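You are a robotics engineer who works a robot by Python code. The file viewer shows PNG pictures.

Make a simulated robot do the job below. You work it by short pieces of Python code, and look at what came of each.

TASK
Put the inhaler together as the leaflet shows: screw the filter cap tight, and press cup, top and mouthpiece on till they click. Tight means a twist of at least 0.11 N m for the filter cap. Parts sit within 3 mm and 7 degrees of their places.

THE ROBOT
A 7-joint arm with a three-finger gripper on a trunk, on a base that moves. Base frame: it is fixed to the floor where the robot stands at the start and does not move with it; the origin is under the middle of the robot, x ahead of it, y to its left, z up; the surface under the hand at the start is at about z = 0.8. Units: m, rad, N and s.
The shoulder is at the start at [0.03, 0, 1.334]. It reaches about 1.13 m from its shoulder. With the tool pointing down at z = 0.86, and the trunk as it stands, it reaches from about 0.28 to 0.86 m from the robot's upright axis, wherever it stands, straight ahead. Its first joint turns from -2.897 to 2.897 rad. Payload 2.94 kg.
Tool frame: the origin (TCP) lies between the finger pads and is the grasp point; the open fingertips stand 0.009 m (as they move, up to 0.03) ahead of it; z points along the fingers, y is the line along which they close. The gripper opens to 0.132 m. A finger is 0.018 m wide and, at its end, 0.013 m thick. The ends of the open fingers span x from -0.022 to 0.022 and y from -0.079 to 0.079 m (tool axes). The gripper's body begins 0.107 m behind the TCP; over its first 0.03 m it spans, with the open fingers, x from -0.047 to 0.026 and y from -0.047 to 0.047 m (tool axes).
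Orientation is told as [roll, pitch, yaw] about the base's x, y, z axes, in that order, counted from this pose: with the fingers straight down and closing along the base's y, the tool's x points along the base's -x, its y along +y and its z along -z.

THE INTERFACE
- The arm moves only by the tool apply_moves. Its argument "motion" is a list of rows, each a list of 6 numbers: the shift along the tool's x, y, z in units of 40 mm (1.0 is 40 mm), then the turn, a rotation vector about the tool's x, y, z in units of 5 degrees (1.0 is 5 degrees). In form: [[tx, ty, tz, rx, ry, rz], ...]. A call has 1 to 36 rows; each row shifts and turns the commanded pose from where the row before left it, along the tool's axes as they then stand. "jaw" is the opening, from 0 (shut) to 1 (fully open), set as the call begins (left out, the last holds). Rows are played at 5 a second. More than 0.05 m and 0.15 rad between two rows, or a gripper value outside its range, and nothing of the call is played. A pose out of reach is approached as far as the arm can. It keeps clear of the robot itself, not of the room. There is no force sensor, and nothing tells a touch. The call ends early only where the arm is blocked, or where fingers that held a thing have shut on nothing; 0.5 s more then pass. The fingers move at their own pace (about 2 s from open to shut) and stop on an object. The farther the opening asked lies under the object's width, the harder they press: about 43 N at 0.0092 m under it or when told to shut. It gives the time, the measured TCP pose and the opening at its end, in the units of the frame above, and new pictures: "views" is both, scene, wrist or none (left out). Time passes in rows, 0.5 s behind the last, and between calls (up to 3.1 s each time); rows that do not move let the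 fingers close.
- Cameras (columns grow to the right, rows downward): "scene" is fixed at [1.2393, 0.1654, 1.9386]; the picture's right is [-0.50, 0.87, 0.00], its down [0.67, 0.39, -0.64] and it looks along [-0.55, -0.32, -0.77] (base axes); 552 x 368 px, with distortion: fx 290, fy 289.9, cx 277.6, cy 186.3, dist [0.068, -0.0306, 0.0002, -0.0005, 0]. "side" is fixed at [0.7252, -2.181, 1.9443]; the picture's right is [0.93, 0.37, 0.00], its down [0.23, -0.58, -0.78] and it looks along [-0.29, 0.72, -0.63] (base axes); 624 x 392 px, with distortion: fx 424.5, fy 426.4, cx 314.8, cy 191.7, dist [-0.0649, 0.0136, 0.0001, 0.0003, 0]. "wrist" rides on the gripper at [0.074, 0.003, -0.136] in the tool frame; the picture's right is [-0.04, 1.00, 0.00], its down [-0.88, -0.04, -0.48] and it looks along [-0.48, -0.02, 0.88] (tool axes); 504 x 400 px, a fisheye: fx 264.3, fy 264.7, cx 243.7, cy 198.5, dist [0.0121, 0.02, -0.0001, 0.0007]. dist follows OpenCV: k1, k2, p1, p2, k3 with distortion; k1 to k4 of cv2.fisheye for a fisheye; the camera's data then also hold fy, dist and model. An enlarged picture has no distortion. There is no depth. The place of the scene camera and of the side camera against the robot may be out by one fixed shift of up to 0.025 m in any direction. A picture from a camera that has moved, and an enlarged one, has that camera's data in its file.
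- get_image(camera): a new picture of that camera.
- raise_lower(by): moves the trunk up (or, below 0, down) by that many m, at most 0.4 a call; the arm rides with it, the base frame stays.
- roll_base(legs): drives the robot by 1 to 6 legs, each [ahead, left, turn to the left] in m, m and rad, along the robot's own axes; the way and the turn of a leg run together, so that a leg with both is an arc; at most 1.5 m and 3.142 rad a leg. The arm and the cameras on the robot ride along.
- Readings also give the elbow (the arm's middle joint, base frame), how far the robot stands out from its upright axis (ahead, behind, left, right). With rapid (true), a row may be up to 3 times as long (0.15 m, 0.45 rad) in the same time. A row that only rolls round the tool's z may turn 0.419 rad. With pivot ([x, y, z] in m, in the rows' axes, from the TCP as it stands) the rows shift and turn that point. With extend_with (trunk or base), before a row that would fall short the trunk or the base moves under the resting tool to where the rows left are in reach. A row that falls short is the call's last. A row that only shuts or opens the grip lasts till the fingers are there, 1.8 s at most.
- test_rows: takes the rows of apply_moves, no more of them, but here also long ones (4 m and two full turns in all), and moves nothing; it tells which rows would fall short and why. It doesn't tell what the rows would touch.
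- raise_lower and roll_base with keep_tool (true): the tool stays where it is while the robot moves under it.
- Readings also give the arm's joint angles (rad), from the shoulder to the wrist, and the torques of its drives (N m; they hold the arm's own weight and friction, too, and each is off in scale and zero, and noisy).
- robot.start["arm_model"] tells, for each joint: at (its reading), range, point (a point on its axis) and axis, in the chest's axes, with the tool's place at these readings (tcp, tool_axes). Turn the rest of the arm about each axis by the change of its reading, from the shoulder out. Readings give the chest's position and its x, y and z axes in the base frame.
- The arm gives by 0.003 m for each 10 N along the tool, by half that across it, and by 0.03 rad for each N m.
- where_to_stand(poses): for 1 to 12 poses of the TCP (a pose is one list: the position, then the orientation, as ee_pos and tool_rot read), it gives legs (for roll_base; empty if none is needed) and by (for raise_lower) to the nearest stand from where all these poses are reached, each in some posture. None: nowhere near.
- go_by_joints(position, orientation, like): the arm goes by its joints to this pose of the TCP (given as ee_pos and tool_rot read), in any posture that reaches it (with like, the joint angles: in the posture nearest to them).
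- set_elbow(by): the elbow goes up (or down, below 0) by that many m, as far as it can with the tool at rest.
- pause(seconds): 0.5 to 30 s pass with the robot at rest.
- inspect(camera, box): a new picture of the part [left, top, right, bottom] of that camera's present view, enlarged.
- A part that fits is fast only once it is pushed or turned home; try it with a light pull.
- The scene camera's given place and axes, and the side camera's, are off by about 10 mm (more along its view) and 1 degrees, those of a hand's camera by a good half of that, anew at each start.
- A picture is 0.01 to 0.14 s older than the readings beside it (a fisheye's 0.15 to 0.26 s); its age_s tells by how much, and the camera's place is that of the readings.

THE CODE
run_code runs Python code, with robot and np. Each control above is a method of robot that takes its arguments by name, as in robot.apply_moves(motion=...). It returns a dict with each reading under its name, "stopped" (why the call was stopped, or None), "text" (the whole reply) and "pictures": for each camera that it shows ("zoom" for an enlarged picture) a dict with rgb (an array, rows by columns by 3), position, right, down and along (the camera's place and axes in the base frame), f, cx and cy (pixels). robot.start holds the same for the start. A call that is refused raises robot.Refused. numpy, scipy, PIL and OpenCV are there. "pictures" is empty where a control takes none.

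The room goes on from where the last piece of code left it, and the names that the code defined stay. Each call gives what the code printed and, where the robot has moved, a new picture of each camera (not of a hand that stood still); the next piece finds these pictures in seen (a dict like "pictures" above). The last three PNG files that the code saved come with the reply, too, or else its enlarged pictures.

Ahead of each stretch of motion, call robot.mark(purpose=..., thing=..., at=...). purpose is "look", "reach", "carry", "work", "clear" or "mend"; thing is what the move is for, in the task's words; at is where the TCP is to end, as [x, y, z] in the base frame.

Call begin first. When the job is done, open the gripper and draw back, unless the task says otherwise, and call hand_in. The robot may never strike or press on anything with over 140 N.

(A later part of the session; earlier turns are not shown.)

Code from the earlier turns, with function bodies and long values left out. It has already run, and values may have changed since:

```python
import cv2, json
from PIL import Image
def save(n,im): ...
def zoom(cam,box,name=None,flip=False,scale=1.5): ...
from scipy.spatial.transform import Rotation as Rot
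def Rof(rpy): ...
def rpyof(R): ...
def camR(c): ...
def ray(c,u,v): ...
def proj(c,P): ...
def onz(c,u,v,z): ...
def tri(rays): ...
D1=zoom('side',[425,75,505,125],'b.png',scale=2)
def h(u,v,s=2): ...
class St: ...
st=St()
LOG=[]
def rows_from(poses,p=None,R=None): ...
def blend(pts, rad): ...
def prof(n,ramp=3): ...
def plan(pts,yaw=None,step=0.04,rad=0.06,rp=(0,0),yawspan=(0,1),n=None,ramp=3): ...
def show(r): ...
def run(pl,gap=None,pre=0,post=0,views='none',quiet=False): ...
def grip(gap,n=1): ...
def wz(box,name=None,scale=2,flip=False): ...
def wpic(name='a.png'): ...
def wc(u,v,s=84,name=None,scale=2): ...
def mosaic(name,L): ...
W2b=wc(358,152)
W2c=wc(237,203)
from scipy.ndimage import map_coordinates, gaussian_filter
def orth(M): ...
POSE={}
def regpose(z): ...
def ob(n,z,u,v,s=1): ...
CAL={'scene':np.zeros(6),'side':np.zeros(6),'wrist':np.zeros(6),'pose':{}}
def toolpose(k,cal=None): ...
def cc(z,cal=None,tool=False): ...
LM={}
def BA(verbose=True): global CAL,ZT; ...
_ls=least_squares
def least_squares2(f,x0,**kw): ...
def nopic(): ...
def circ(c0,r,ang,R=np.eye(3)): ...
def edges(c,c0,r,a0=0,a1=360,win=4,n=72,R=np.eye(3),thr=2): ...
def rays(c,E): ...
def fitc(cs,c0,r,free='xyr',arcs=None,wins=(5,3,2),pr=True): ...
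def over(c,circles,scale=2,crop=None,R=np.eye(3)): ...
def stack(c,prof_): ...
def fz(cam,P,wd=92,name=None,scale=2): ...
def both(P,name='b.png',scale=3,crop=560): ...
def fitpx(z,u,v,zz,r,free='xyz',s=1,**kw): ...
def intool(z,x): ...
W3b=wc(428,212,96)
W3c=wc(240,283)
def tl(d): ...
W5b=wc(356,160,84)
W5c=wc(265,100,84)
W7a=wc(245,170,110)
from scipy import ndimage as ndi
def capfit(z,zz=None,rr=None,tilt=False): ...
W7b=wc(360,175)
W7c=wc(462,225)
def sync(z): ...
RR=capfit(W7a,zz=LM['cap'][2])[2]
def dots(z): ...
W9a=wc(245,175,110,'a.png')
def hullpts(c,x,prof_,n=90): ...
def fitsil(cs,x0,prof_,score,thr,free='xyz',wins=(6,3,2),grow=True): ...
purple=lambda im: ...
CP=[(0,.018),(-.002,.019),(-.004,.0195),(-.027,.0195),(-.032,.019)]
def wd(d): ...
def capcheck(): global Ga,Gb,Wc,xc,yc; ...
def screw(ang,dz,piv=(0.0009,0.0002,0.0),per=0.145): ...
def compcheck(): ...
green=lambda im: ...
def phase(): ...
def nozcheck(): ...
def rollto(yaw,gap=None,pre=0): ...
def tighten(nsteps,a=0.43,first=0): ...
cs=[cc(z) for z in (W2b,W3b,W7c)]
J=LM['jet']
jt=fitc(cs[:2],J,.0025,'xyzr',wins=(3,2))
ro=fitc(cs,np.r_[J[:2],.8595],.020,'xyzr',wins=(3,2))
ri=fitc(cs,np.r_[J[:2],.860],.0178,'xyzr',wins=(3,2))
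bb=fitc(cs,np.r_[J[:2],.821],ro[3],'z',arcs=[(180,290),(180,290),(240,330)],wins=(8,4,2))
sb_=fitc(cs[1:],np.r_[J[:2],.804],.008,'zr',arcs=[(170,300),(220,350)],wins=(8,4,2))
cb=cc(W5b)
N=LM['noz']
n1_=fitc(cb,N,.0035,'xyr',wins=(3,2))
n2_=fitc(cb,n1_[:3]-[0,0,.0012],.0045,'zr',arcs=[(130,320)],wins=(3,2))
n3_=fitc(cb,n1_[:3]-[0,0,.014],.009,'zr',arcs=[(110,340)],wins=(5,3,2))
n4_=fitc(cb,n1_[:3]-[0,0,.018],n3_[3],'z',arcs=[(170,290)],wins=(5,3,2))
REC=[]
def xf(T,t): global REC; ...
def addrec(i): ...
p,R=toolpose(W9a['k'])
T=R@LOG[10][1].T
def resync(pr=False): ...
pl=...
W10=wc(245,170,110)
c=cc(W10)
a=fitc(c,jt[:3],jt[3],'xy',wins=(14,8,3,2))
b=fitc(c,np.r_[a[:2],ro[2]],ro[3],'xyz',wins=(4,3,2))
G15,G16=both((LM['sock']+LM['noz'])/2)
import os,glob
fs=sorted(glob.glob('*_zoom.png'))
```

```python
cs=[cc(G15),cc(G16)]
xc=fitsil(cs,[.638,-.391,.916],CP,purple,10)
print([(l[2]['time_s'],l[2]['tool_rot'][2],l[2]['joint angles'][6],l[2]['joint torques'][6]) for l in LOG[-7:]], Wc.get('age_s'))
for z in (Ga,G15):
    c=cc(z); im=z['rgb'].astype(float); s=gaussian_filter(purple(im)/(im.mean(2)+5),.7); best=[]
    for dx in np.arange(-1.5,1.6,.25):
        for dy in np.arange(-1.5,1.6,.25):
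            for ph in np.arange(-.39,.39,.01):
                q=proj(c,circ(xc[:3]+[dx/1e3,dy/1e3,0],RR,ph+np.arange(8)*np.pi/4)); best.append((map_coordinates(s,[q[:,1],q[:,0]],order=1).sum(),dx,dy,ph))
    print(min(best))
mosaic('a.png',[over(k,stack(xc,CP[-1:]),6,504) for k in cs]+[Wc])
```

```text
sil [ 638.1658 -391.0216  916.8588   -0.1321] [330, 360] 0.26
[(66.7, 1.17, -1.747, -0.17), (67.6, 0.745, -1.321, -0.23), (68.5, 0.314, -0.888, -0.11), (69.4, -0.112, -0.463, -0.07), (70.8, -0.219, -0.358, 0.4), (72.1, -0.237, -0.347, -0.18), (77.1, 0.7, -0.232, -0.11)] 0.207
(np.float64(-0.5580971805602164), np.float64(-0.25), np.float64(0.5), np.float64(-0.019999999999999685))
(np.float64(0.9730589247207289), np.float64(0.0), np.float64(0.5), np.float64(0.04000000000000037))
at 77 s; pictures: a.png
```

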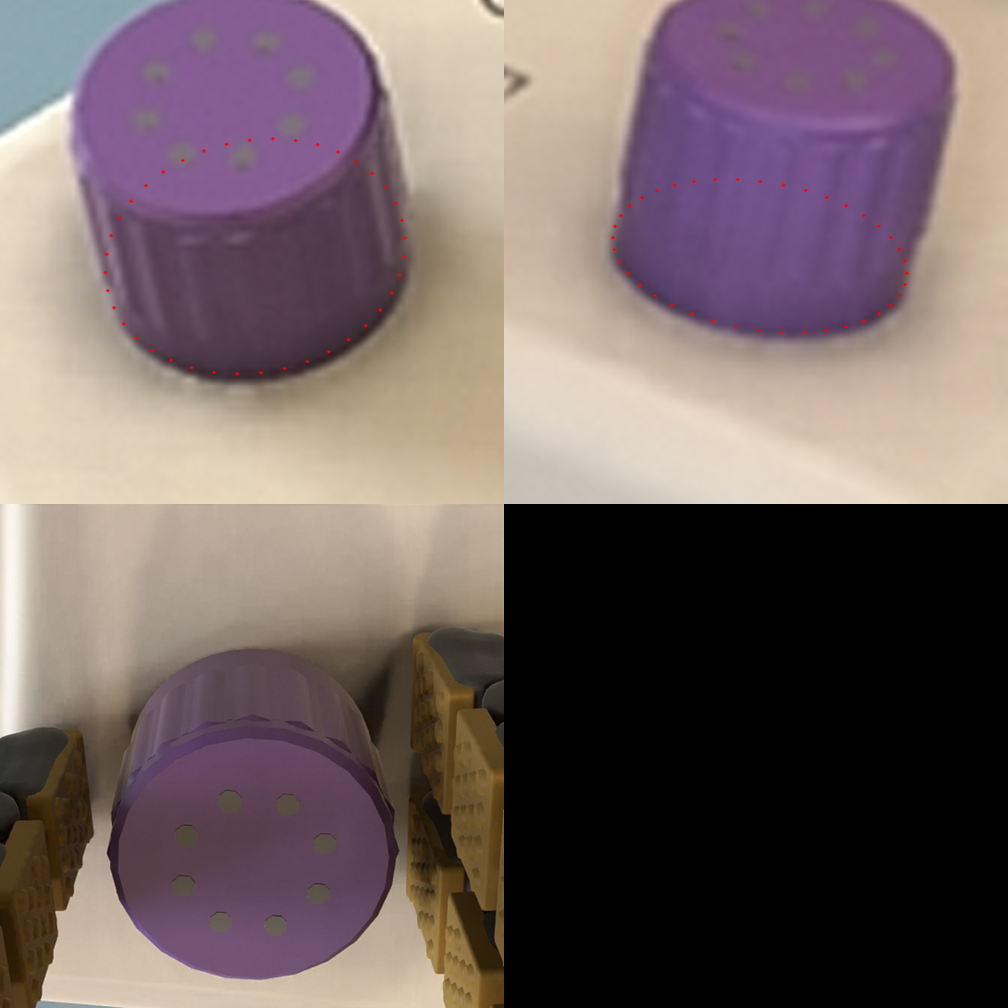

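```python
W10b=wc(68,125);W10c=wc(70,255)
W10=wc(245,170,110); c=cc(W10)
a=fitc(c,a[:3],jt[3],'xy',wins=(8,3,2)); b=fitc(c,np.r_[a[:2],ro[2]],ro[3],'xyz',wins=(4,3,2)); ci=intool(W10,b)*1000; print(ci)
resync()
r=run(plan([tl([ci[0]-.3,ci[1]-.1,ci[2]-3])],step=0.02),gap=0.052)
r=grip(0.031)
def cupcheck(guess=(0.3,0.2,3)):
    global Wc,cup_t,cup_w
    Wc=wc(245,180,110); c=cc(Wc); p,R=toolpose(Wc['k'])
    b=fitc(c,p+R@(np.array(guess)/1e3),ro[3],'xyz',wins=(6,3,2))
    a=fitc(c,b[:3]-[0,0,.009],jt[3],'xy',wins=(6,3,2))
    yy=np.degrees(st.yaw); d=fitc(c,b[:3]-[0,0,.0361],ro[3],'xy',arcs=[(yy+120,yy+240)],wins=(6,3,2))
    cup_t=[intool(Wc,k)*1000 for k in (b,a,d)]; cup_w=b; print(cup_t)
    save('a.png',over(c,[a,b,d],2))
cupcheck()
```

```text
circle [590.4788 278.6714 850.6961   2.525 ] n 68 med px 0.22
  circle [590.4697 278.6674 859.6561  19.99  ] n 61 med px 0.09
[ 1.0678 -0.1753 42.6547]
resync [ 0.2239 -0.0336 -0.9533 -1.1414 -0.4399 -0.1677]
t 78.1 stopped None 
 pos [0.5894, 0.2785, 0.8613] rot [-0.003, 0.002, 0.7] gap 0.052 
 cmd [0.59   0.279  0.8644] [0.  0.  0.7] err mm [-0.6313 -0.516  -3.0927] 
 q [-0.463, 0.831, 0.562, 1.276, -0.007, 0.469, -0.232] tau [0.6, -32.81, -20.4, -7.85, 0.01, -0.15, -0.14] trunk [-0.397, 0.143]
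t 79.3 stopped None 
 pos [0.5896, 0.279, 0.8612] rot [-0.004, 0.004, 0.701] gap 0.0388 
 cmd [0.59   0.279  0.8644] [0.  0.  0.7] err mm [-0.4313 -0.016  -3.1927] 
 q [-0.463, 0.833, 0.56, 1.274, -0.007, 0.471, -0.23] tau [-0.23, -33.98, -21.22, -6.99, -0.25, -0.02, -0.16] trunk [-0.397, 0.143]
  circle [589.4658 278.8736 858.4224  19.99  ] n 29 med px 0.49
  circle [589.2193 279.3919 849.4224   2.525 ] n 22 med px 0.63
  circle [591.2426 279.7605 822.3224  19.99  ] n 72 med px 0.23
[array([0.3303, 0.5947, 3.4164]), array([ 0.1521,  1.1847, 12.4136]), array([-1.7295,  0.2669, 39.5107])]
at 79 s; pictures: scene, wrist, side, a.png
```

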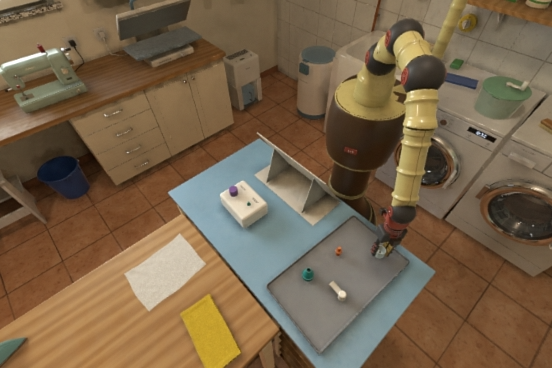

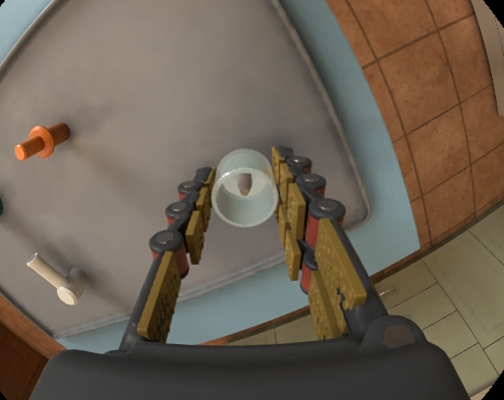

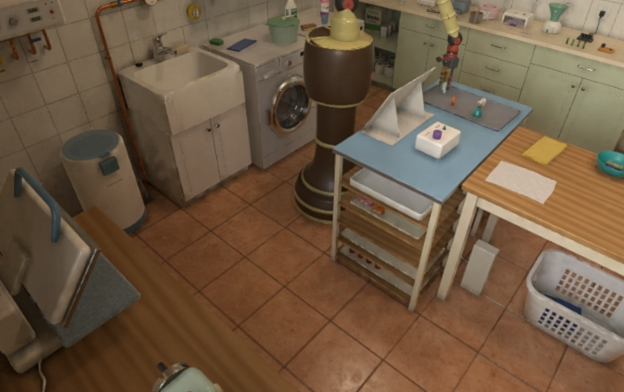

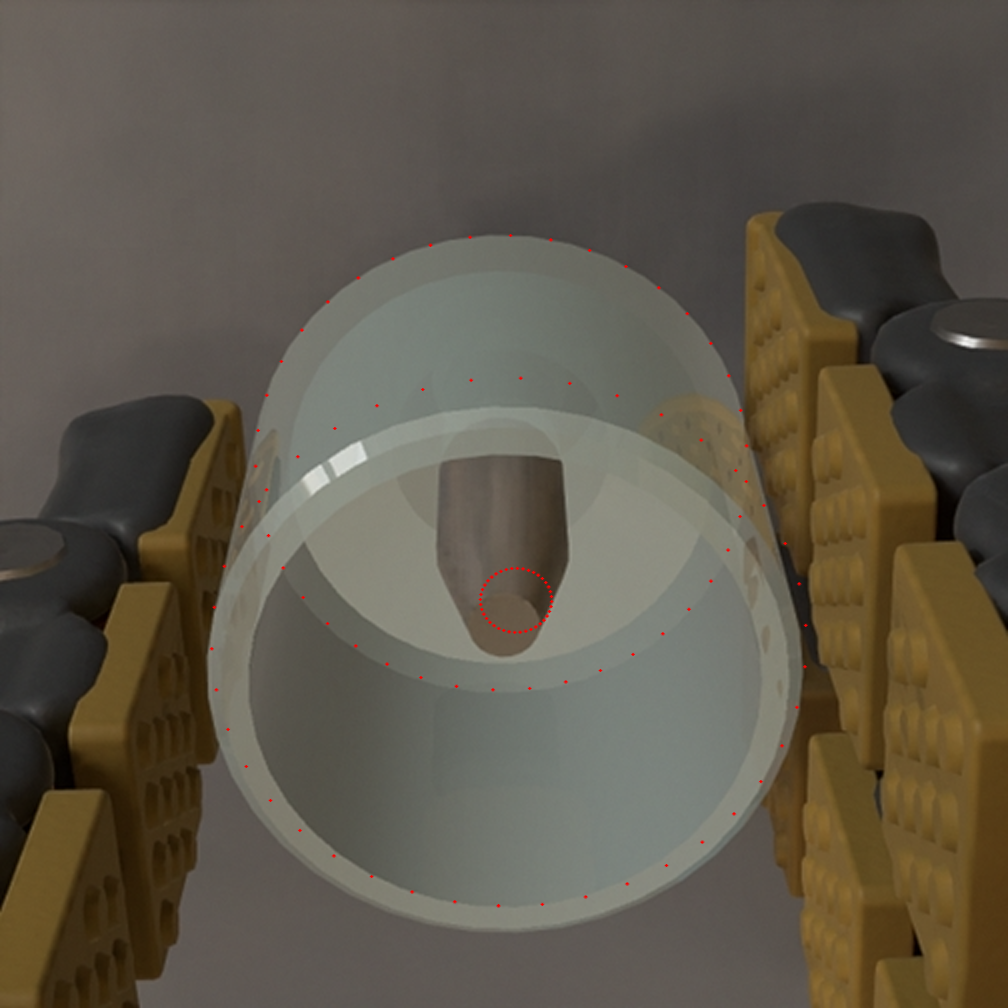

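```python
cupcheck((-1.4,0.25,2.5))
addrec(len(LOG)-2);addrec(len(LOG)-1);resync()
N=LM['noz']; T=N-Rof([0,0,.7])@np.r_[cup_t[2][:2]/1e3,0]
robot.mark(purpose='carry',thing='cup',at=[0.6596,-0.2968,0.945])
pl=plan([(st.p[0],st.p[1],0.97),(0.71,0.02,1.0),(T[0],T[1],1.0),(T[0],T[1],0.968)],step=0.047,rad=[.05,.1,.025])
r=run(pl); addrec(len(LOG)-1)
cupcheck(cup_t[0]); Ga,Gb=both(N+[0,0,.02],scale=4)
```

```text
circle [590.9052 279.6501 859.3137  19.99  ] n 69 med px 0.2
  circle [590.9347 279.643  850.3137   2.525 ] n 65 med px 0.02
  circle [591.0335 279.6034 823.2137  19.99  ] n 72 med px 0.02
[array([-1.2674,  0.2564,  2.5206]), array([-1.3177,  0.2669, 11.5205]), array([-1.4652,  0.2783, 38.6203])]
resync [-0.1323 -0.2023 -1.39   -1.8466 -0.1162  0.2061]
t 84.1 stopped None 
 pos [0.6571, -0.2974, 0.9632] rot [0.004, 0.0, 0.701] gap 0.0388 
 cmd [ 0.6587 -0.298   0.968 ] [0.  0.  0.7] err mm [-1.5917  0.587  -4.8   ] 
 q [0.447, 0.798, 0.45, 1.176, 0.005, 0.714, -1.15] tau [-0.49, -34.67, -23.71, -10.0, -0.05, 0.07, -0.17] trunk [-0.397, 0.143]
  circle [ 658.4681 -296.6435  960.7508   19.99  ] n 66 med px 0.48
  circle [ 658.5889 -296.5309  951.7508    2.525 ] n 70 med px 0.03
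  circle [ 658.5984 -296.4787  924.6508   19.99  ] n 71 med px 0.02
[array([-1.4066,  0.279 ,  2.9415]), array([-1.5663,  0.2635, 11.9416]), array([-1.5914,  0.2257, 39.0416])]
at 84 s; pictures: scene, wrist, side, a.png, b.png
```

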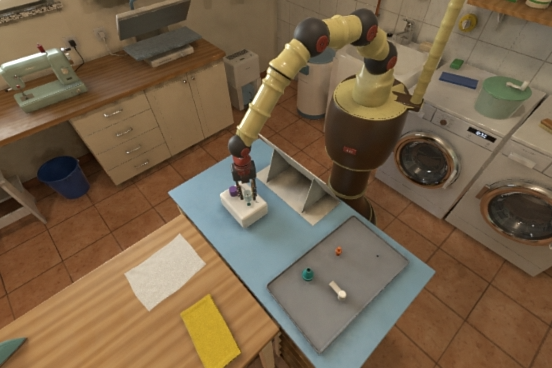

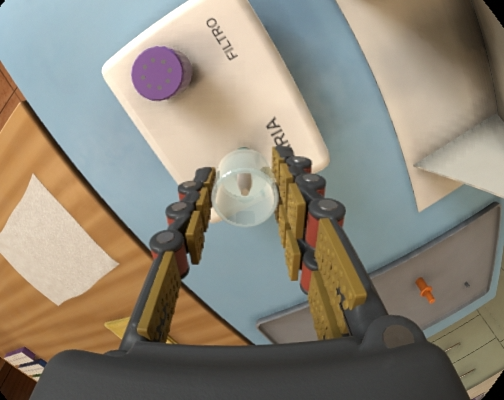

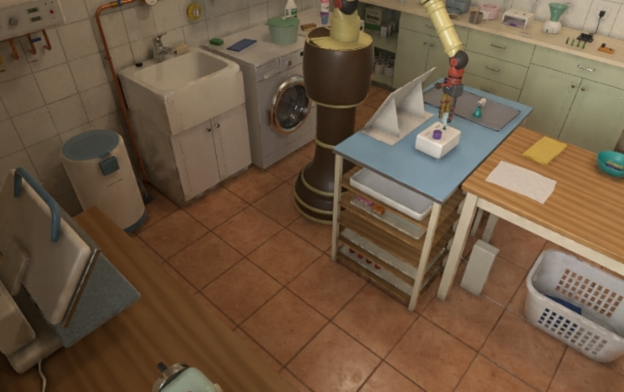

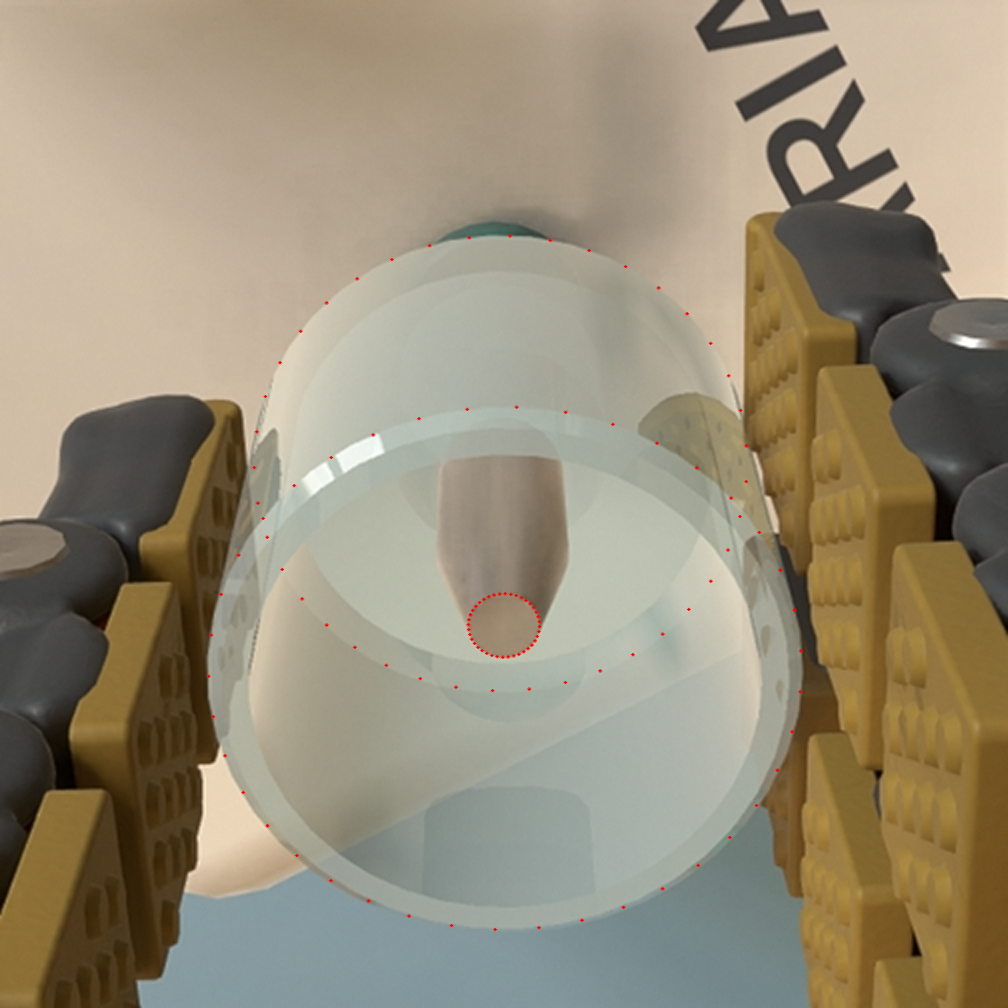

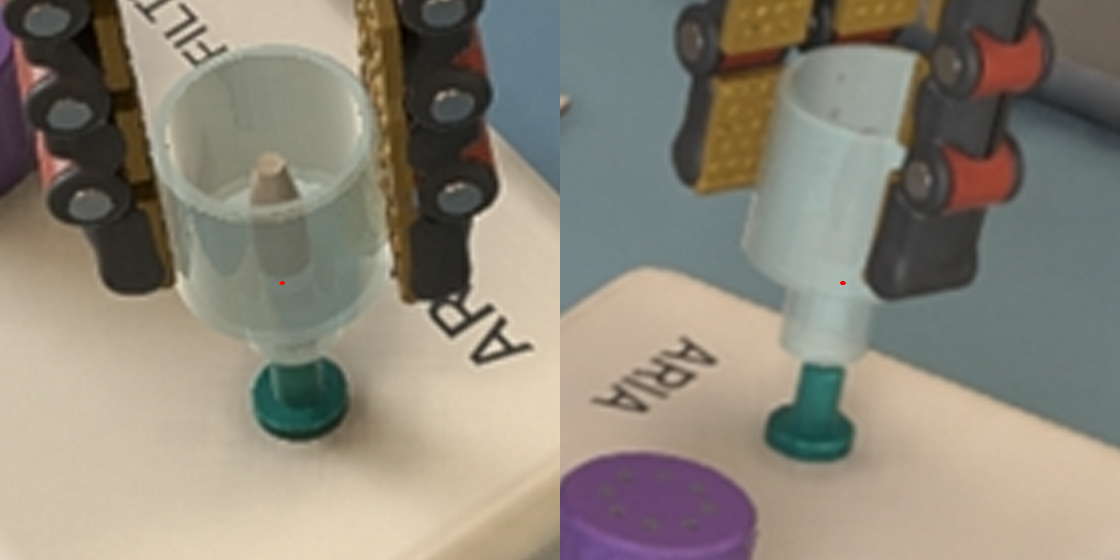

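```python
ZTOP=0.8821
def ortho(c,ctr,half=0.024,res=0.0001):
    g=np.arange(-half,half,res); X,Y=np.meshgrid(ctr[0]+g,ctr[1]+g,indexing='ij'); q=proj(c,np.c_[X.ravel(),Y.ravel(),np.full(X.size,ZTOP)])
    im=c['rgb'].astype(np.float32); o=cv2.remap(im,q[:,0].reshape(X.shape).astype(np.float32),q[:,1].reshape(X.shape).astype(np.float32),cv2.INTER_LINEAR,borderValue=(200,180,160)); return o,X,Y
TX=[]
for z,uv in ((W5c,(245,280)),(W5b,(293,182))):
    c=cc(z); ctr=onz(c,*uv,ZTOP); o,X,Y=ortho(c,ctr); gimg=o.mean(2); m=(gimg<125)&(np.abs(o[...,1]-o[...,0])<25)&((X-ctr[0])**2+(Y-ctr[1])**2<0.022**2)
    cn,_=cv2.findContours(m.astype(np.uint8),cv2.RETR_LIST,cv2.CHAIN_APPROX_NONE); band=ndi.binary_dilation(m,iterations=7)
    I=np.argwhere(band)[::5]; TX.append(dict(ctr=ctr,P=np.c_[X[I[:,0],I[:,1]],Y[I[:,0],I[:,1]],np.full(len(I),ZTOP)],v=gimg[I[:,0],I[:,1]],m=m,X=X,Y=Y))
    rect=cv2.minAreaRect(np.argwhere(m).astype(np.float32)); print(ctr,rect)
def textpose(pr=True):
    # returns the correction (translation, about the TCP rotation) of the present tool pose from the lettering
    w=wz([0,0,400,400]); k=w['k']; CAL['pose'].pop(k,None); full=dict(robot.start['pictures']['wrist']); full.update(cam='wrist',k=k); cc(w); zs=[]
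    for t in TX:
        u,v=proj(cc(full),t['ctr']); zs.append(wc(u,v,90))
    obs=[]
    for t,z in zip(TX,zs):
        c=cc(z); im=z['rgb'].astype(float); g=im.mean(2); q=proj(c,t['P'])
        fg=ndi.binary_dilation(ndi.binary_opening(g<0.62*np.percentile(g,85),np.ones((25,25))),iterations=14)
        ok=map_coordinates(fg.astype(float),[q[:,1],q[:,0]],order=0,cval=1)<.5
        if ok.mean()<.12: print('text hidden'); continue
        def sc(d,gg): 
            s=map_coordinates(gg,[q[ok,1]+d[1],q[ok,0]+d[0]],order=1,mode='nearest'); return -np.corrcoef(s,t['v'][ok])[0,1]
        gb=gaussian_filter(g,1.5); d0=min(((sc((a,b),gb),a,b) for a in range(-30,31,3) for b in range(-30,31,3)))[1:]
        from scipy.optimize import minimize
        s=minimize(sc,d0,args=(g,),method='Nelder-Mead',options=dict(initial_simplex=np.array(d0)+np.array([[0,0],[1.5,0],[0,1.5]]),xatol=.02))
        Pm=t['P'][ok].mean(0); obs.append((z,Pm,proj(c,Pm)+s.x))
        if pr: print('  text',s.x,round(-s.fun,3),round(ok.mean(),2))
    def f(d):
        CAL['pose'][k]=d; return np.r_[np.concatenate([(proj(cc(z),P)-uv)/.5 for z,P,uv in obs]),d[:3]/.001,d[3:]/.0025]
    s=_ls(f,np.zeros(6),method='lm'); CAL['pose'][k]=s.x; print('  posefix',s.x*1000); return zs
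zs=textpose()
cupcheck(cup_t[0]); p,R=toolpose(Wc['k']); print('outlet in tool',intool(Wc,N)*1000,'stem world',(p+R@np.array([-.0016,.00027,.0587]))*1000,'outlet',n1_*1000, rpyof(R))
c=cc(Wc); fl=fitc(c,n4_[:3],.009,'xy',arcs=[(188,252)],wins=(3,2)); print(intool(Wc,fl)*1000)
Ga,Gb=both(N+[0,0,.02],scale=4); cs=[cc(Ga),cc(Gb)]
rim=fitc(cs,cup_w[:3],ro[3],'xyz',arcs=[(130,310),(60,200)],wins=(3,2))
jj=fitc(cs[:1],rim[:3]-[0,0,.009],jt[3],'xy',wins=(2,2))
stem=fitc(cs,rim[:3]-[0,0,.0562],.0086,'xy',arcs=[(-40,110),(190,350)],wins=(2,2))
fl2=fitc([cc(G15),cc(G16)],n4_[:3],.009,'xy',arcs=[(-50,120),(185,355)],wins=(2,2)); nt=fitc([cc(G15),cc(G16)],n2_[:3],.0045,'xy',arcs=[(130,300),(-10,190)],wins=(2,2))
mosaic('a.png',[over(k,[rim,jj,stem,fl2,nt],5,600) for k in cs]); os.remove('b.png')
```

```text
[ 0.5913 -0.3717  0.8821] ((237.59767150878906, 237.32949829101562), (376.163818359375, 77.62076568603516), 67.96377563476562)
[ 0.6268 -0.2824  0.8821] ((243.42076110839844, 230.56045532226562), (369.16790771484375, 106.83656311035156), 67.9195556640625)
  text [2.6387 6.1069] 0.969 1.0
  text [2.3203 3.1013] 0.991 0.65
  posefix [-0.2445 -0.847   0.8152 -0.548   0.3584 -1.595 ]
  circle [ 658.2441 -297.4739  961.4911   19.99  ] n 67 med px 0.53
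  circle [ 658.3697 -297.3639  952.4911    2.525 ] n 70 med px 0.13
  circle [ 658.3702 -297.338   925.3911   19.99  ] n 69 med px 0.01
[array([-1.4343,  0.2811,  3.0156]), array([-1.6016,  0.2625, 12.0155]), array([-1.6199,  0.2156, 39.1155])]
outlet in tool [-2.9145 -0.27   64.276 ] stem world [ 658.2884 -297.2729  905.8068] outlet [ 659.5785 -296.7385  900.2294    3.4397] [0.0025 0.     0.6989]
  circle [ 659.5469 -296.6439  881.8637    9.    ] n 64 med px 0.16
[-2.9692 -0.1169 82.6422]
  circle [ 658.4647 -296.5107  962.9213   19.99  ] n 128 med px 0.29
  circle [ 658.2963 -296.4325  953.9213    2.525 ] n 70 med px 0.23
  circle [ 658.7213 -298.7669  906.7213    8.6   ] n 99 med px 0.22
  circle [ 658.5875 -297.5181  881.8637    9.    ] n 97 med px 0.24
  circle [ 659.205  -297.0505  898.7289    4.5   ] n 127 med px 0.32
at 84 s; pictures: a.png
```

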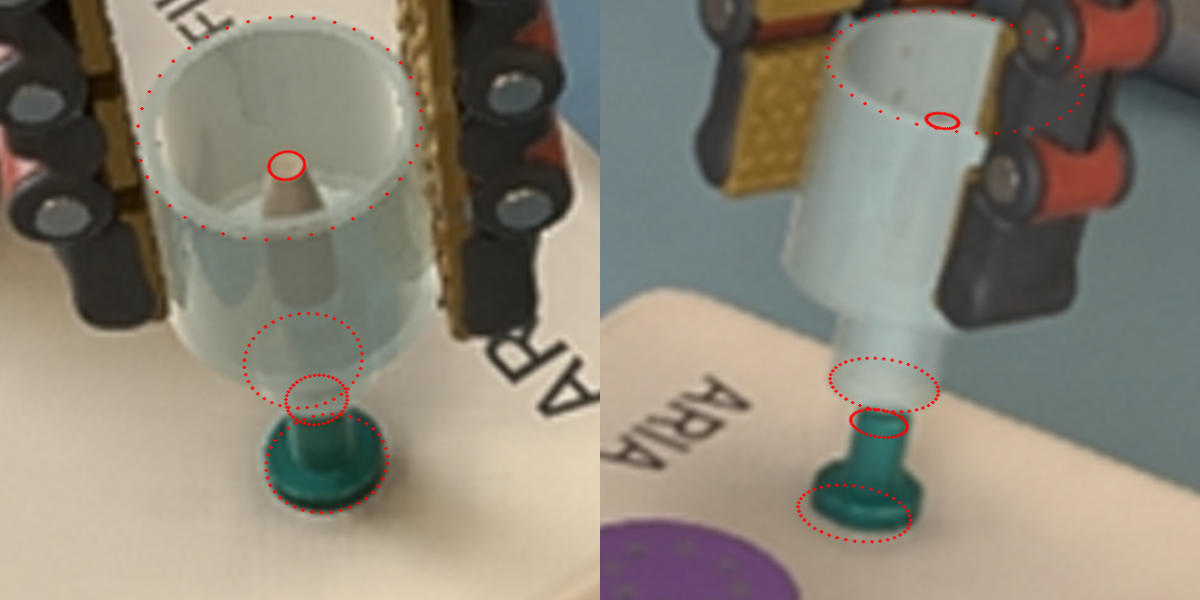

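```python
robot.mark(purpose='work',thing='cup',at=[0.6584,-0.2978,0.943])
def seq(ds): return ([(wd(d),st.R.copy()) for d in ds],st.yaw)
zfree=st.p[2]-toolpose(Wc['k'])[0][2]
r=run(seq([(1.1,.35,-1.5),(1.1,.35,-4),(1.1,.35,-8),(1.1,.35,-12.5),(1.1,.35,-17),(1.1,.35,-21),(1.1,.35,-24)]),post=1)
zs=textpose(); cupcheck(cup_t[0]); print('give mm',(toolpose(Wc['k'])[0][2]-st.p[2]+zfree)*1000,'stem bottom',(cup_w[2]-.0558)*1000); Ga,Gb=both(N+[0,0,.01],scale=4)
```

```text
t 85.8 stopped None 
 pos [0.6576, -0.2979, 0.9458] rot [0.002, 0.0, 0.701] gap 0.0388 
 cmd [ 0.6598 -0.2976  0.944 ] [0.  0.  0.7] err mm [-2.1917 -0.263   1.8   ] 
 q [0.445, 0.834, 0.452, 1.152, 0.002, 0.7, -1.147] tau [-0.06, -32.19, -20.39, -9.1, 0.22, -0.61, -0.25] trunk [-0.397, 0.143]
  text [ 0.3148 -3.0667] 0.988 1.0
  text [-0.1169 -6.4545] 0.992 0.49
  posefix [ 0.5535  0.2755  1.179  -0.0163  0.1101 -1.3551]
  circle [ 659.701  -297.1108  944.3644   19.99  ] n 66 med px 0.22
  circle [ 659.7387 -297.0808  935.3644    2.525 ] n 71 med px 0.2
  circle [ 659.7813 -297.0232  908.2644   19.99  ] n 72 med px 0.02
[array([-1.3171,  0.3161,  2.4853]), array([-1.3695,  0.2991, 11.4853]), array([-1.4516,  0.2685, 38.5852])]
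give mm 6.343769690594692 stem bottom 888.5644235301946
at 86 s; pictures: scene, wrist, side, a.png, b.png
```

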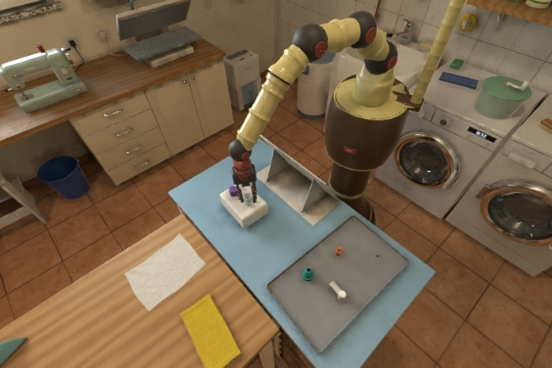

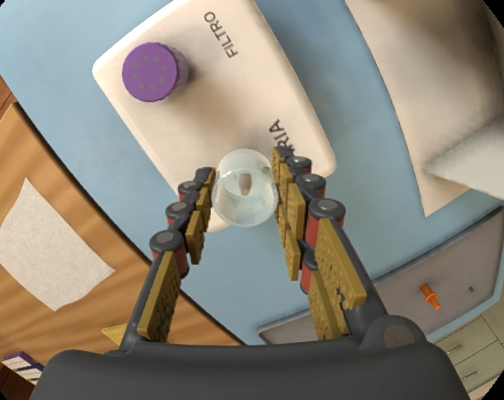

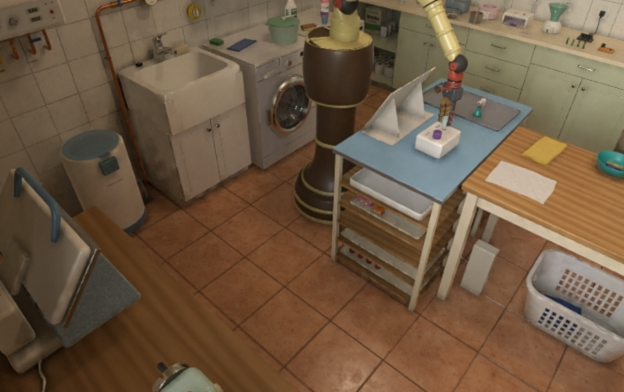

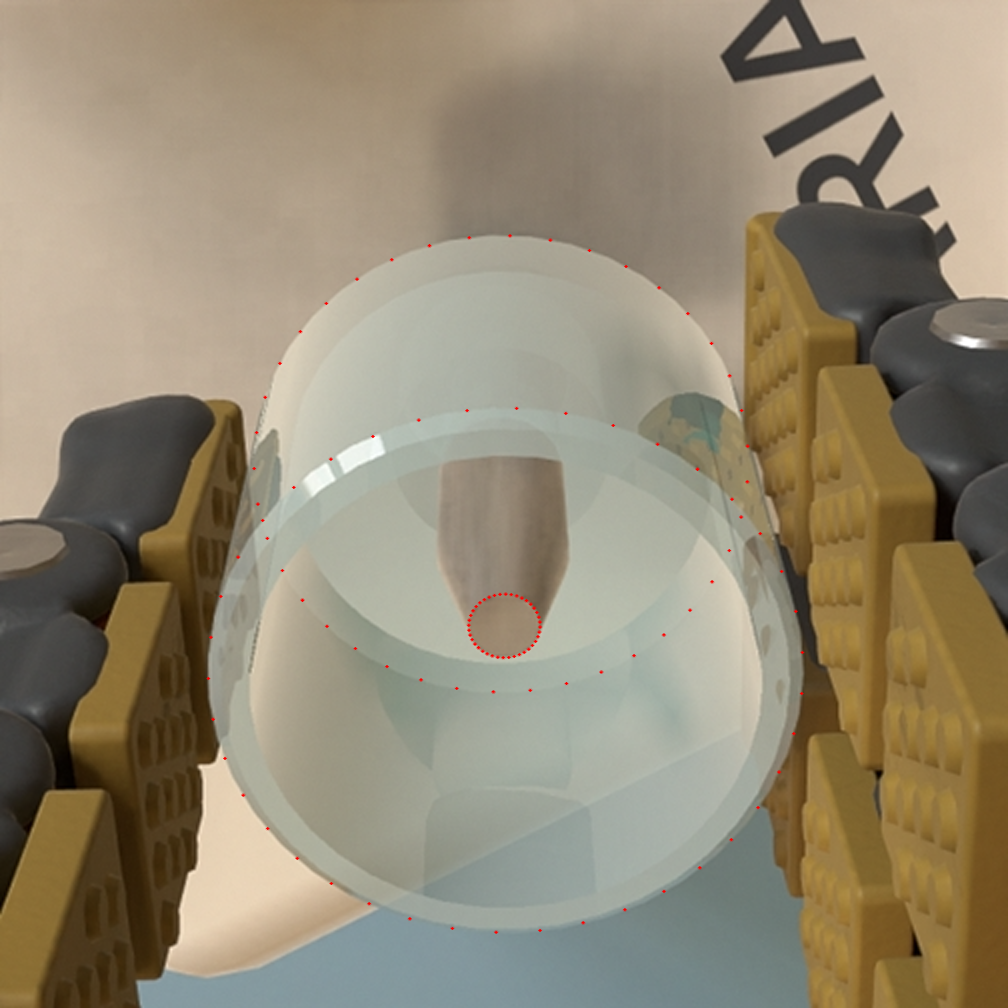

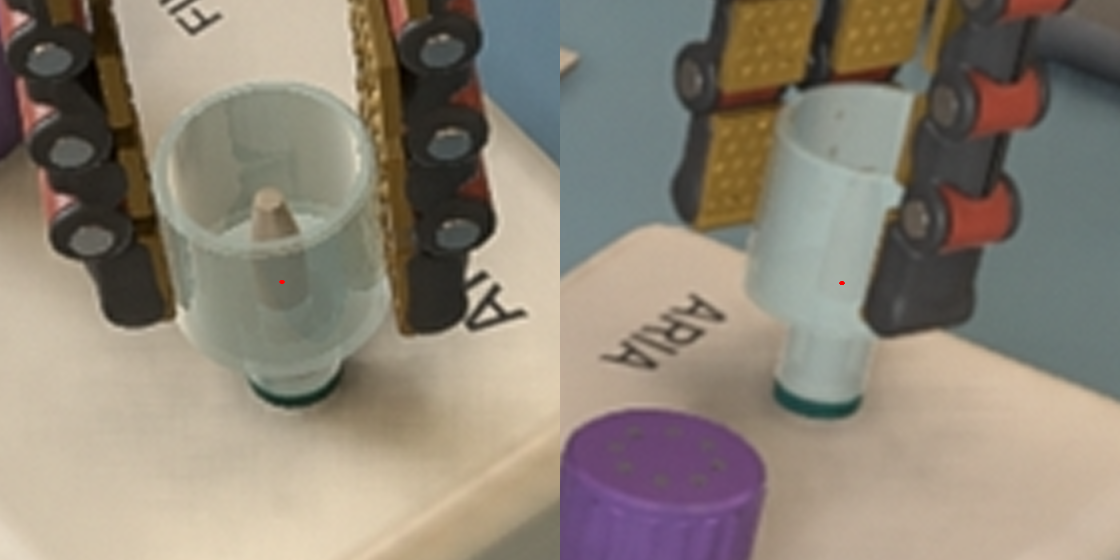

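```python
r=run(seq([(0,0,-2.5),(0,0,-5),(0,0,-7)]),post=1)
zs=textpose(); cupcheck(cup_t[0]); print('give mm',(toolpose(Wc['k'])[0][2]-st.p[2]+zfree)*1000,'stem bottom',(cup_w[2]-.0558)*1000); Ga,Gb=both(N+[0,0,.01],'a.png',scale=4)
```

```text
t 86.7 stopped None 
 pos [0.6576, -0.298, 0.9458] rot [0.004, 0.0, 0.701] gap 0.0388 
 cmd [ 0.6598 -0.2976  0.937 ] [0.  0.  0.7] err mm [-2.1917 -0.363   8.8   ] 
 q [0.445, 0.848, 0.447, 1.138, 0.002, 0.712, -1.147] tau [-2.34, -23.18, -15.21, -7.66, 0.33, -2.24, -0.17] trunk [-0.397, 0.143]
  text [-2.1051 -2.4245] 0.992 1.0
  text [-1.9477 -4.1364] 0.991 0.49
  posefix [ 0.2026  0.428   0.5326  0.129   0.0625 -1.3822]
  circle [ 659.3805 -297.0103  943.6102   19.99  ] n 65 med px 0.21
  circle [ 659.4093 -296.9568  934.6102    2.525 ] n 70 med px 0.2
  circle [ 659.4131 -296.8948  907.5102   19.99  ] n 72 med px 0.01
[array([-1.3586,  0.3344,  2.5412]), array([-1.4181,  0.323 , 11.5412]), array([-1.4699,  0.2665, 38.6412])]
give mm 12.644560748275024 stem bottom 887.8101672641983
at 87 s; pictures: scene, wrist, side, a.png
```

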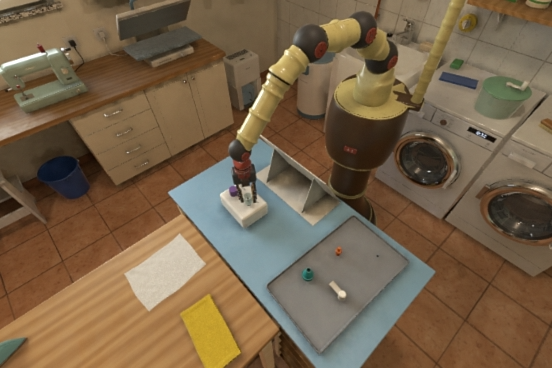

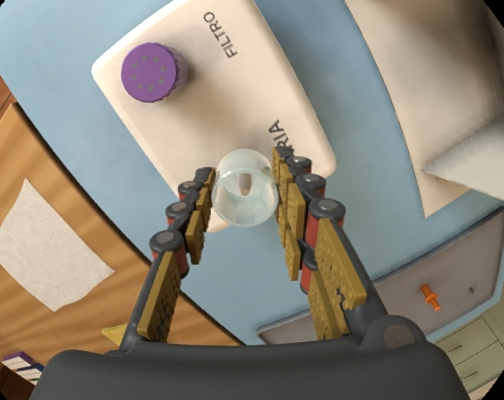

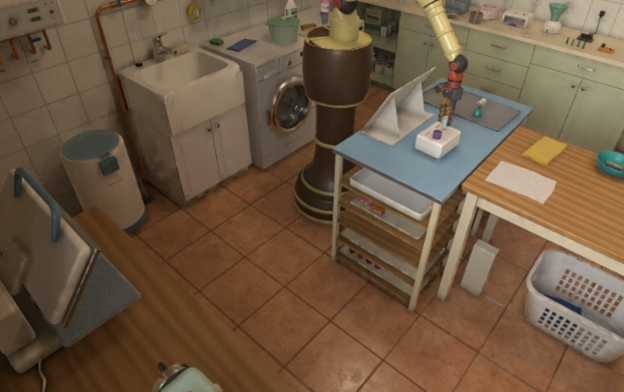

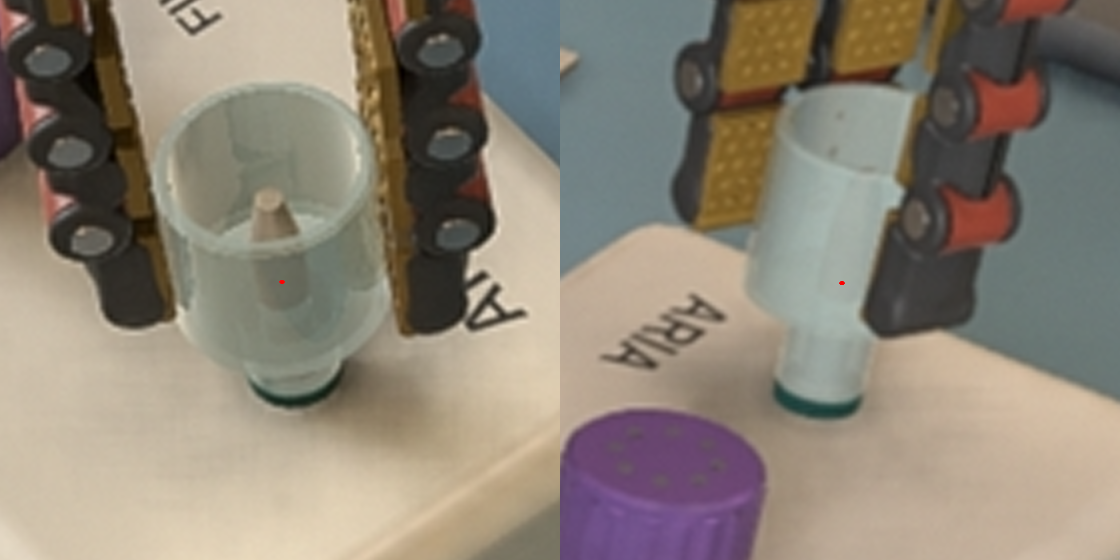

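```python
Ga,Gb=both(N+[0,0,.01],'a.png',scale=4)
P=np.r_[N[:2],.887,0]
mosaic('a.png',[over(cc(z),[P],12,504) for z in (Ga,Gb,G15,G16)])
for z in (Gb,G16,Ga,G15):
    c=cc(z); d=c['position'][:2]-N[:2]; d/=np.linalg.norm(d); zz=np.arange(.880,.8915,.0005); q=proj(c,np.c_[np.tile(np.array([.6592,-.297])+d*.009,(len(zz),1)),zz])
    print(map_coordinates(z['rgb'][...,0].astype(float),[q[:,1],q[:,0]],order=1).round().astype(int)); print(map_coordinates(z['rgb'][...,1].astype(float),[q[:,1],q[:,0]],order=1).round().astype(int))
```

```text
[152 150 148 148 147 141 125  95  69  46  37  35  38  43  68  97 126 150 154 158 158 159 158]
[137 135 134 136 137 135 125 103  84  70  66  68  70  73  94 118 141 161 164 166 167 168 167]
[196 194 192 190 189 180 164 131  91  65  44  40  37  40  43  45  45  38  33  33  33  32  32]
[175 173 172 172 174 169 159 135 105  89  79  82  87  94 101 106 107  99  94  92  90  87  86]
[140 138 137 130 121 106  80  53  39  29  24  34  45  67  93 114 120 125 126 127 127 124 121]
[129 128 128 122 115 103  81  58  48  41  38  49  60  81 105 125 129 132 132 131 130 127 124]
[186 183 181 174 155 134 104  72  45  35  26  30  38  45  48  50  46  40  35  34  34  35  37]
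[171 170 169 164 147 130 104  77  55  52  49  59  74  87  96 103 103  99  97  97  97  97  97]
at 87 s; pictures: a.png
```

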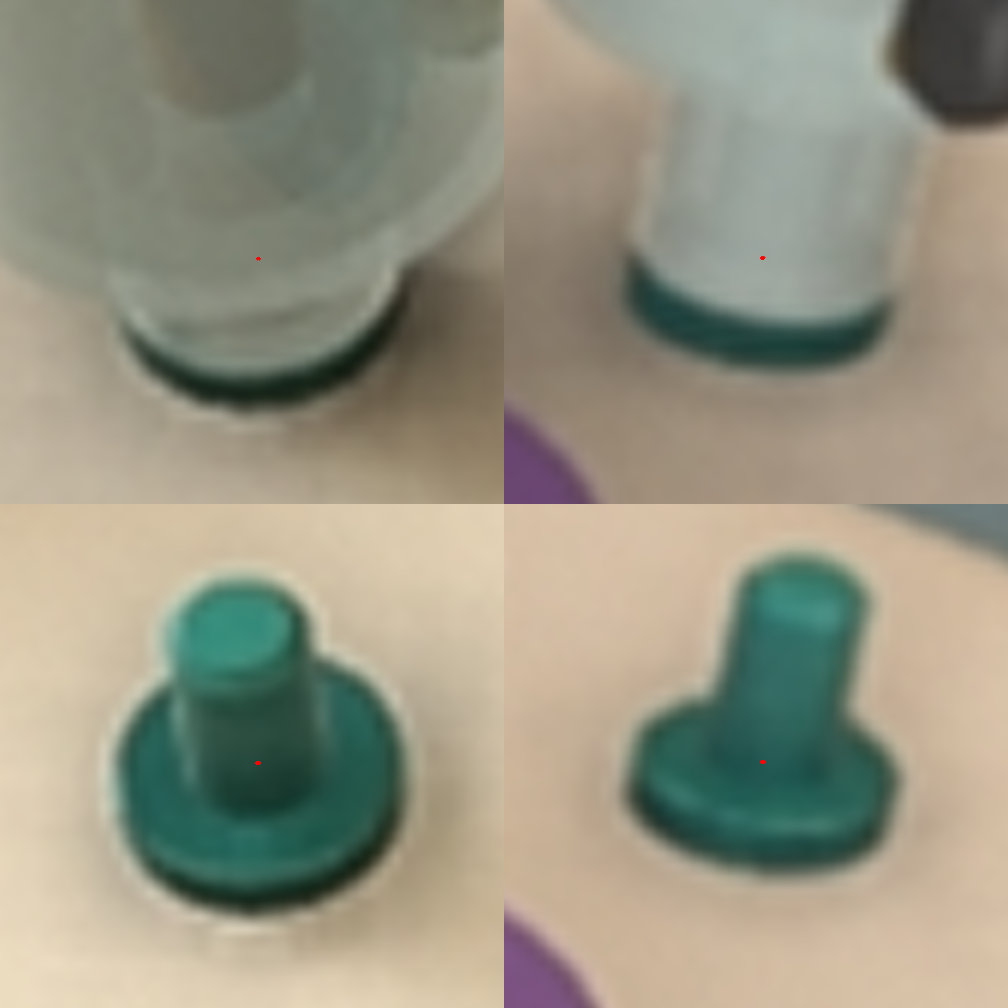

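```python
r=run(seq([(0,0,6),(0,0,12),(0,0,15.5)]),post=1)
zs=textpose(); cupcheck(cup_t[0]); print('give mm',(toolpose(Wc['k'])[0][2]-st.p[2]+zfree)*1000,'stem bottom',(cup_w[2]-.0558)*1000); Ga,Gb=both(N+[0,0,.01],'a.png',scale=4)
def band(z):
    c=cc(z); d=c['position'][:2]-N[:2]; d/=np.linalg.norm(d); zz=np.arange(.880,.8915,.0005); q=proj(c,np.c_[np.tile(np.array([.6592,-.297])+d*.009,(len(zz),1)),zz])
    print(map_coordinates(z['rgb'][...,0].astype(float),[q[:,1],q[:,0]],order=1).round().astype(int))
band(Gb)
```

```text
t 87.6 stopped None 
 pos [0.6576, -0.2979, 0.9458] rot [0.002, -0.001, 0.702] gap 0.0388 
 cmd [ 0.6598 -0.2976  0.9525] [0.  0.  0.7] err mm [-2.1917 -0.263  -6.7   ] 
 q [0.445, 0.826, 0.456, 1.159, 0.002, 0.698, -1.148] tau [-1.28, -40.0, -25.2, -10.52, 0.27, 0.19, -0.2] trunk [-0.397, 0.143]
  text [-2.5309 -1.9949] 0.992 1.0
  text [-2.478  -3.7879] 0.992 0.49
  posefix [ 0.1167  0.4512  0.5502  0.1362  0.1014 -1.3985]
  circle [ 659.2343 -296.8683  943.702    19.99  ] n 66 med px 0.15
  circle [ 659.2684 -296.8462  934.702     2.525 ] n 70 med px 0.05
  circle [ 659.3332 -296.8227  907.602    19.99  ] n 72 med px 0.01
[array([-1.3317,  0.3786,  2.4628]), array([-1.3713,  0.3482, 11.4628]), array([-1.4338,  0.2482, 38.5626])]
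give mm -2.8423990496498908 stem bottom 887.9019771106302
[153 150 148 149 148 143 127  96  70  47  38  36  38  43  68  97 125 149 154 157 158 159 158]
at 88 s; pictures: scene, wrist, side, a.png
```

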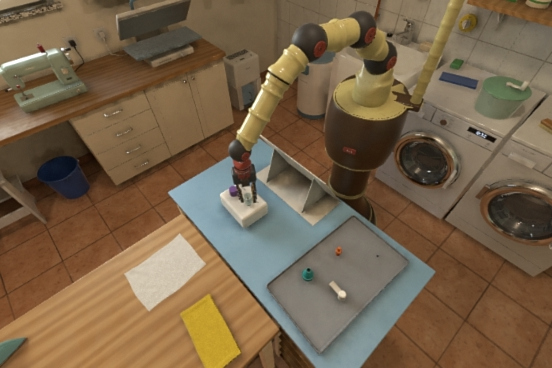

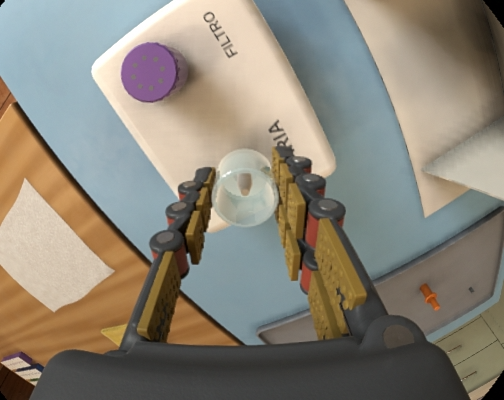

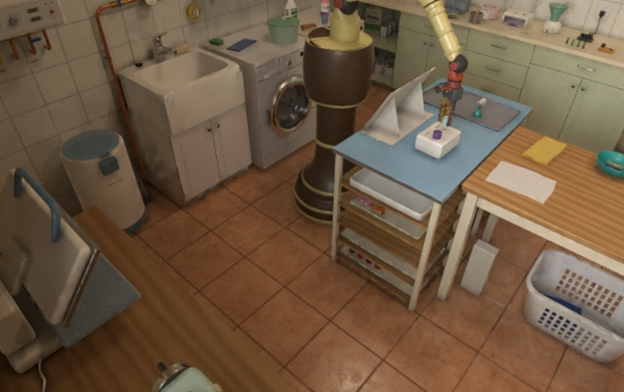

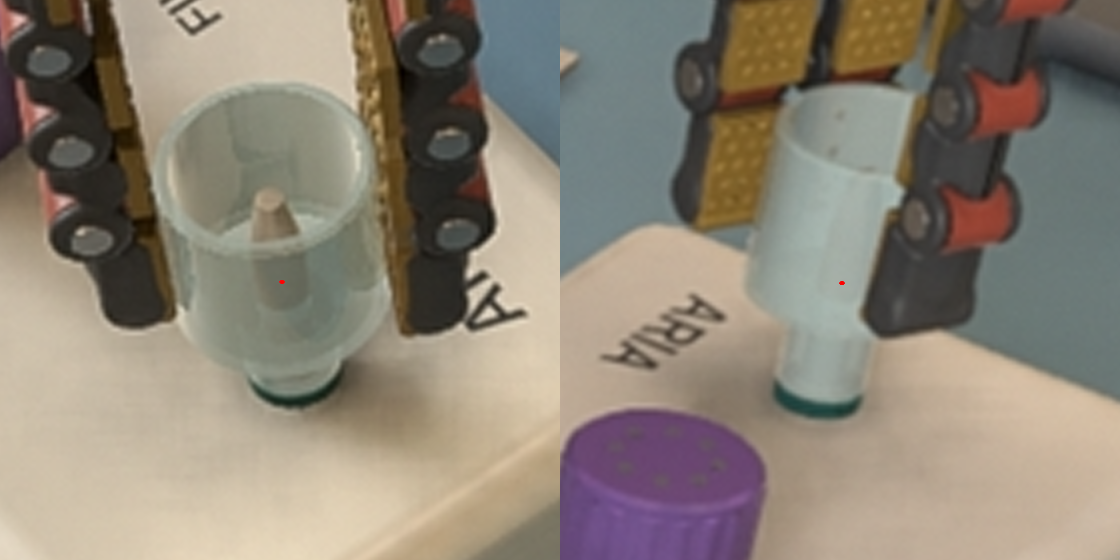

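```python
CUP=cup_w.copy()
O=LM['orange']; cs=[cc(z) for z in (W2c,W3c,W7b)]
o1=fitc(cs,O,.004,'xyzr',wins=(3,2)); o2=fitc(cs,o1[:3]-[0,0,.0015],.0055,'zr',arcs=[(90,270),(90,270),(160,350)],wins=(3,2))
o3=fitc(cs,o1[:3]-[0,0,.024],.0125,'zr',arcs=[(70,290),(70,290),(170,300)],wins=(6,3,2)); o4=fitc(cs,o1[:3]-[0,0,.0555],.0085,'zr',arcs=[(110,250),(110,250),(190,320)],wins=(6,3,2))
mosaic('b.png',[over(c,[o1,o2,o3,o4],1.4,504) for c in cs]+[over(cc(D1),[o1,o2,o3,o4],5,504)])
robot.mark(purpose='clear',thing='cup',at=[0.658,-0.298,1.01])
r=grip(0.054); addrec(len(LOG)-1); resync()
robot.mark(purpose='reach',thing='orange insert',at=[0.6595,0.1326,0.872])
pl=plan([(st.p[0],st.p[1],1.025),(0.70,-0.03,1.01),(O[0],O[1],0.97),(O[0],O[1],0.905)],step=0.047,rad=[.03,.1,.04])
r=run(pl); W11=wc(245,170,100,'a.png'); cc(W11); addrec(len(LOG)-1)
```

```text
circle [659.993  126.914  866.2116   4.5292] n 38 med px 0.3
  circle [659.993  126.914  864.841    5.7168] n 89 med px 0.28
  circle [659.993  126.914  842.1093  12.2546] n 96 med px 0.23
  circle [659.993  126.914  808.1841   7.2137] n 37 med px 0.89
t 88.8 stopped None 
 pos [0.6592, -0.2972, 0.9498] rot [0.005, 0.001, 0.7] gap 0.0542 
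 cmd [ 0.6598 -0.2976  0.9525] [0.  0.  0.7] err mm [-0.5917  0.437  -2.7   ] 
 q [0.445, 0.824, 0.454, 1.159, 0.003, 0.705, -1.148] tau [1.2, -35.84, -22.44, -8.49, -0.25, -0.04, -0.15] trunk [-0.397, 0.143]
resync [-0.3098  0.0922 -1.3843  1.4276  0.9966 -0.1879]
t 92.9 stopped None 
 pos [0.6613, 0.132, 0.9041] rot [0.002, -0.001, 0.702] gap 0.0542 
 cmd [0.6595 0.1326 0.905 ] [0.  0.  0.7] err mm [ 1.8415 -0.6496 -0.9   ] 
 q [-0.204, 0.777, 0.552, 1.258, 0.005, 0.55, -0.499] tau [1.24, -33.06, -21.98, -8.5, -0.2, 0.1, -0.18] trunk [-0.397, 0.143]
at 93 s; pictures: scene, wrist, side, b.png, a.png
```

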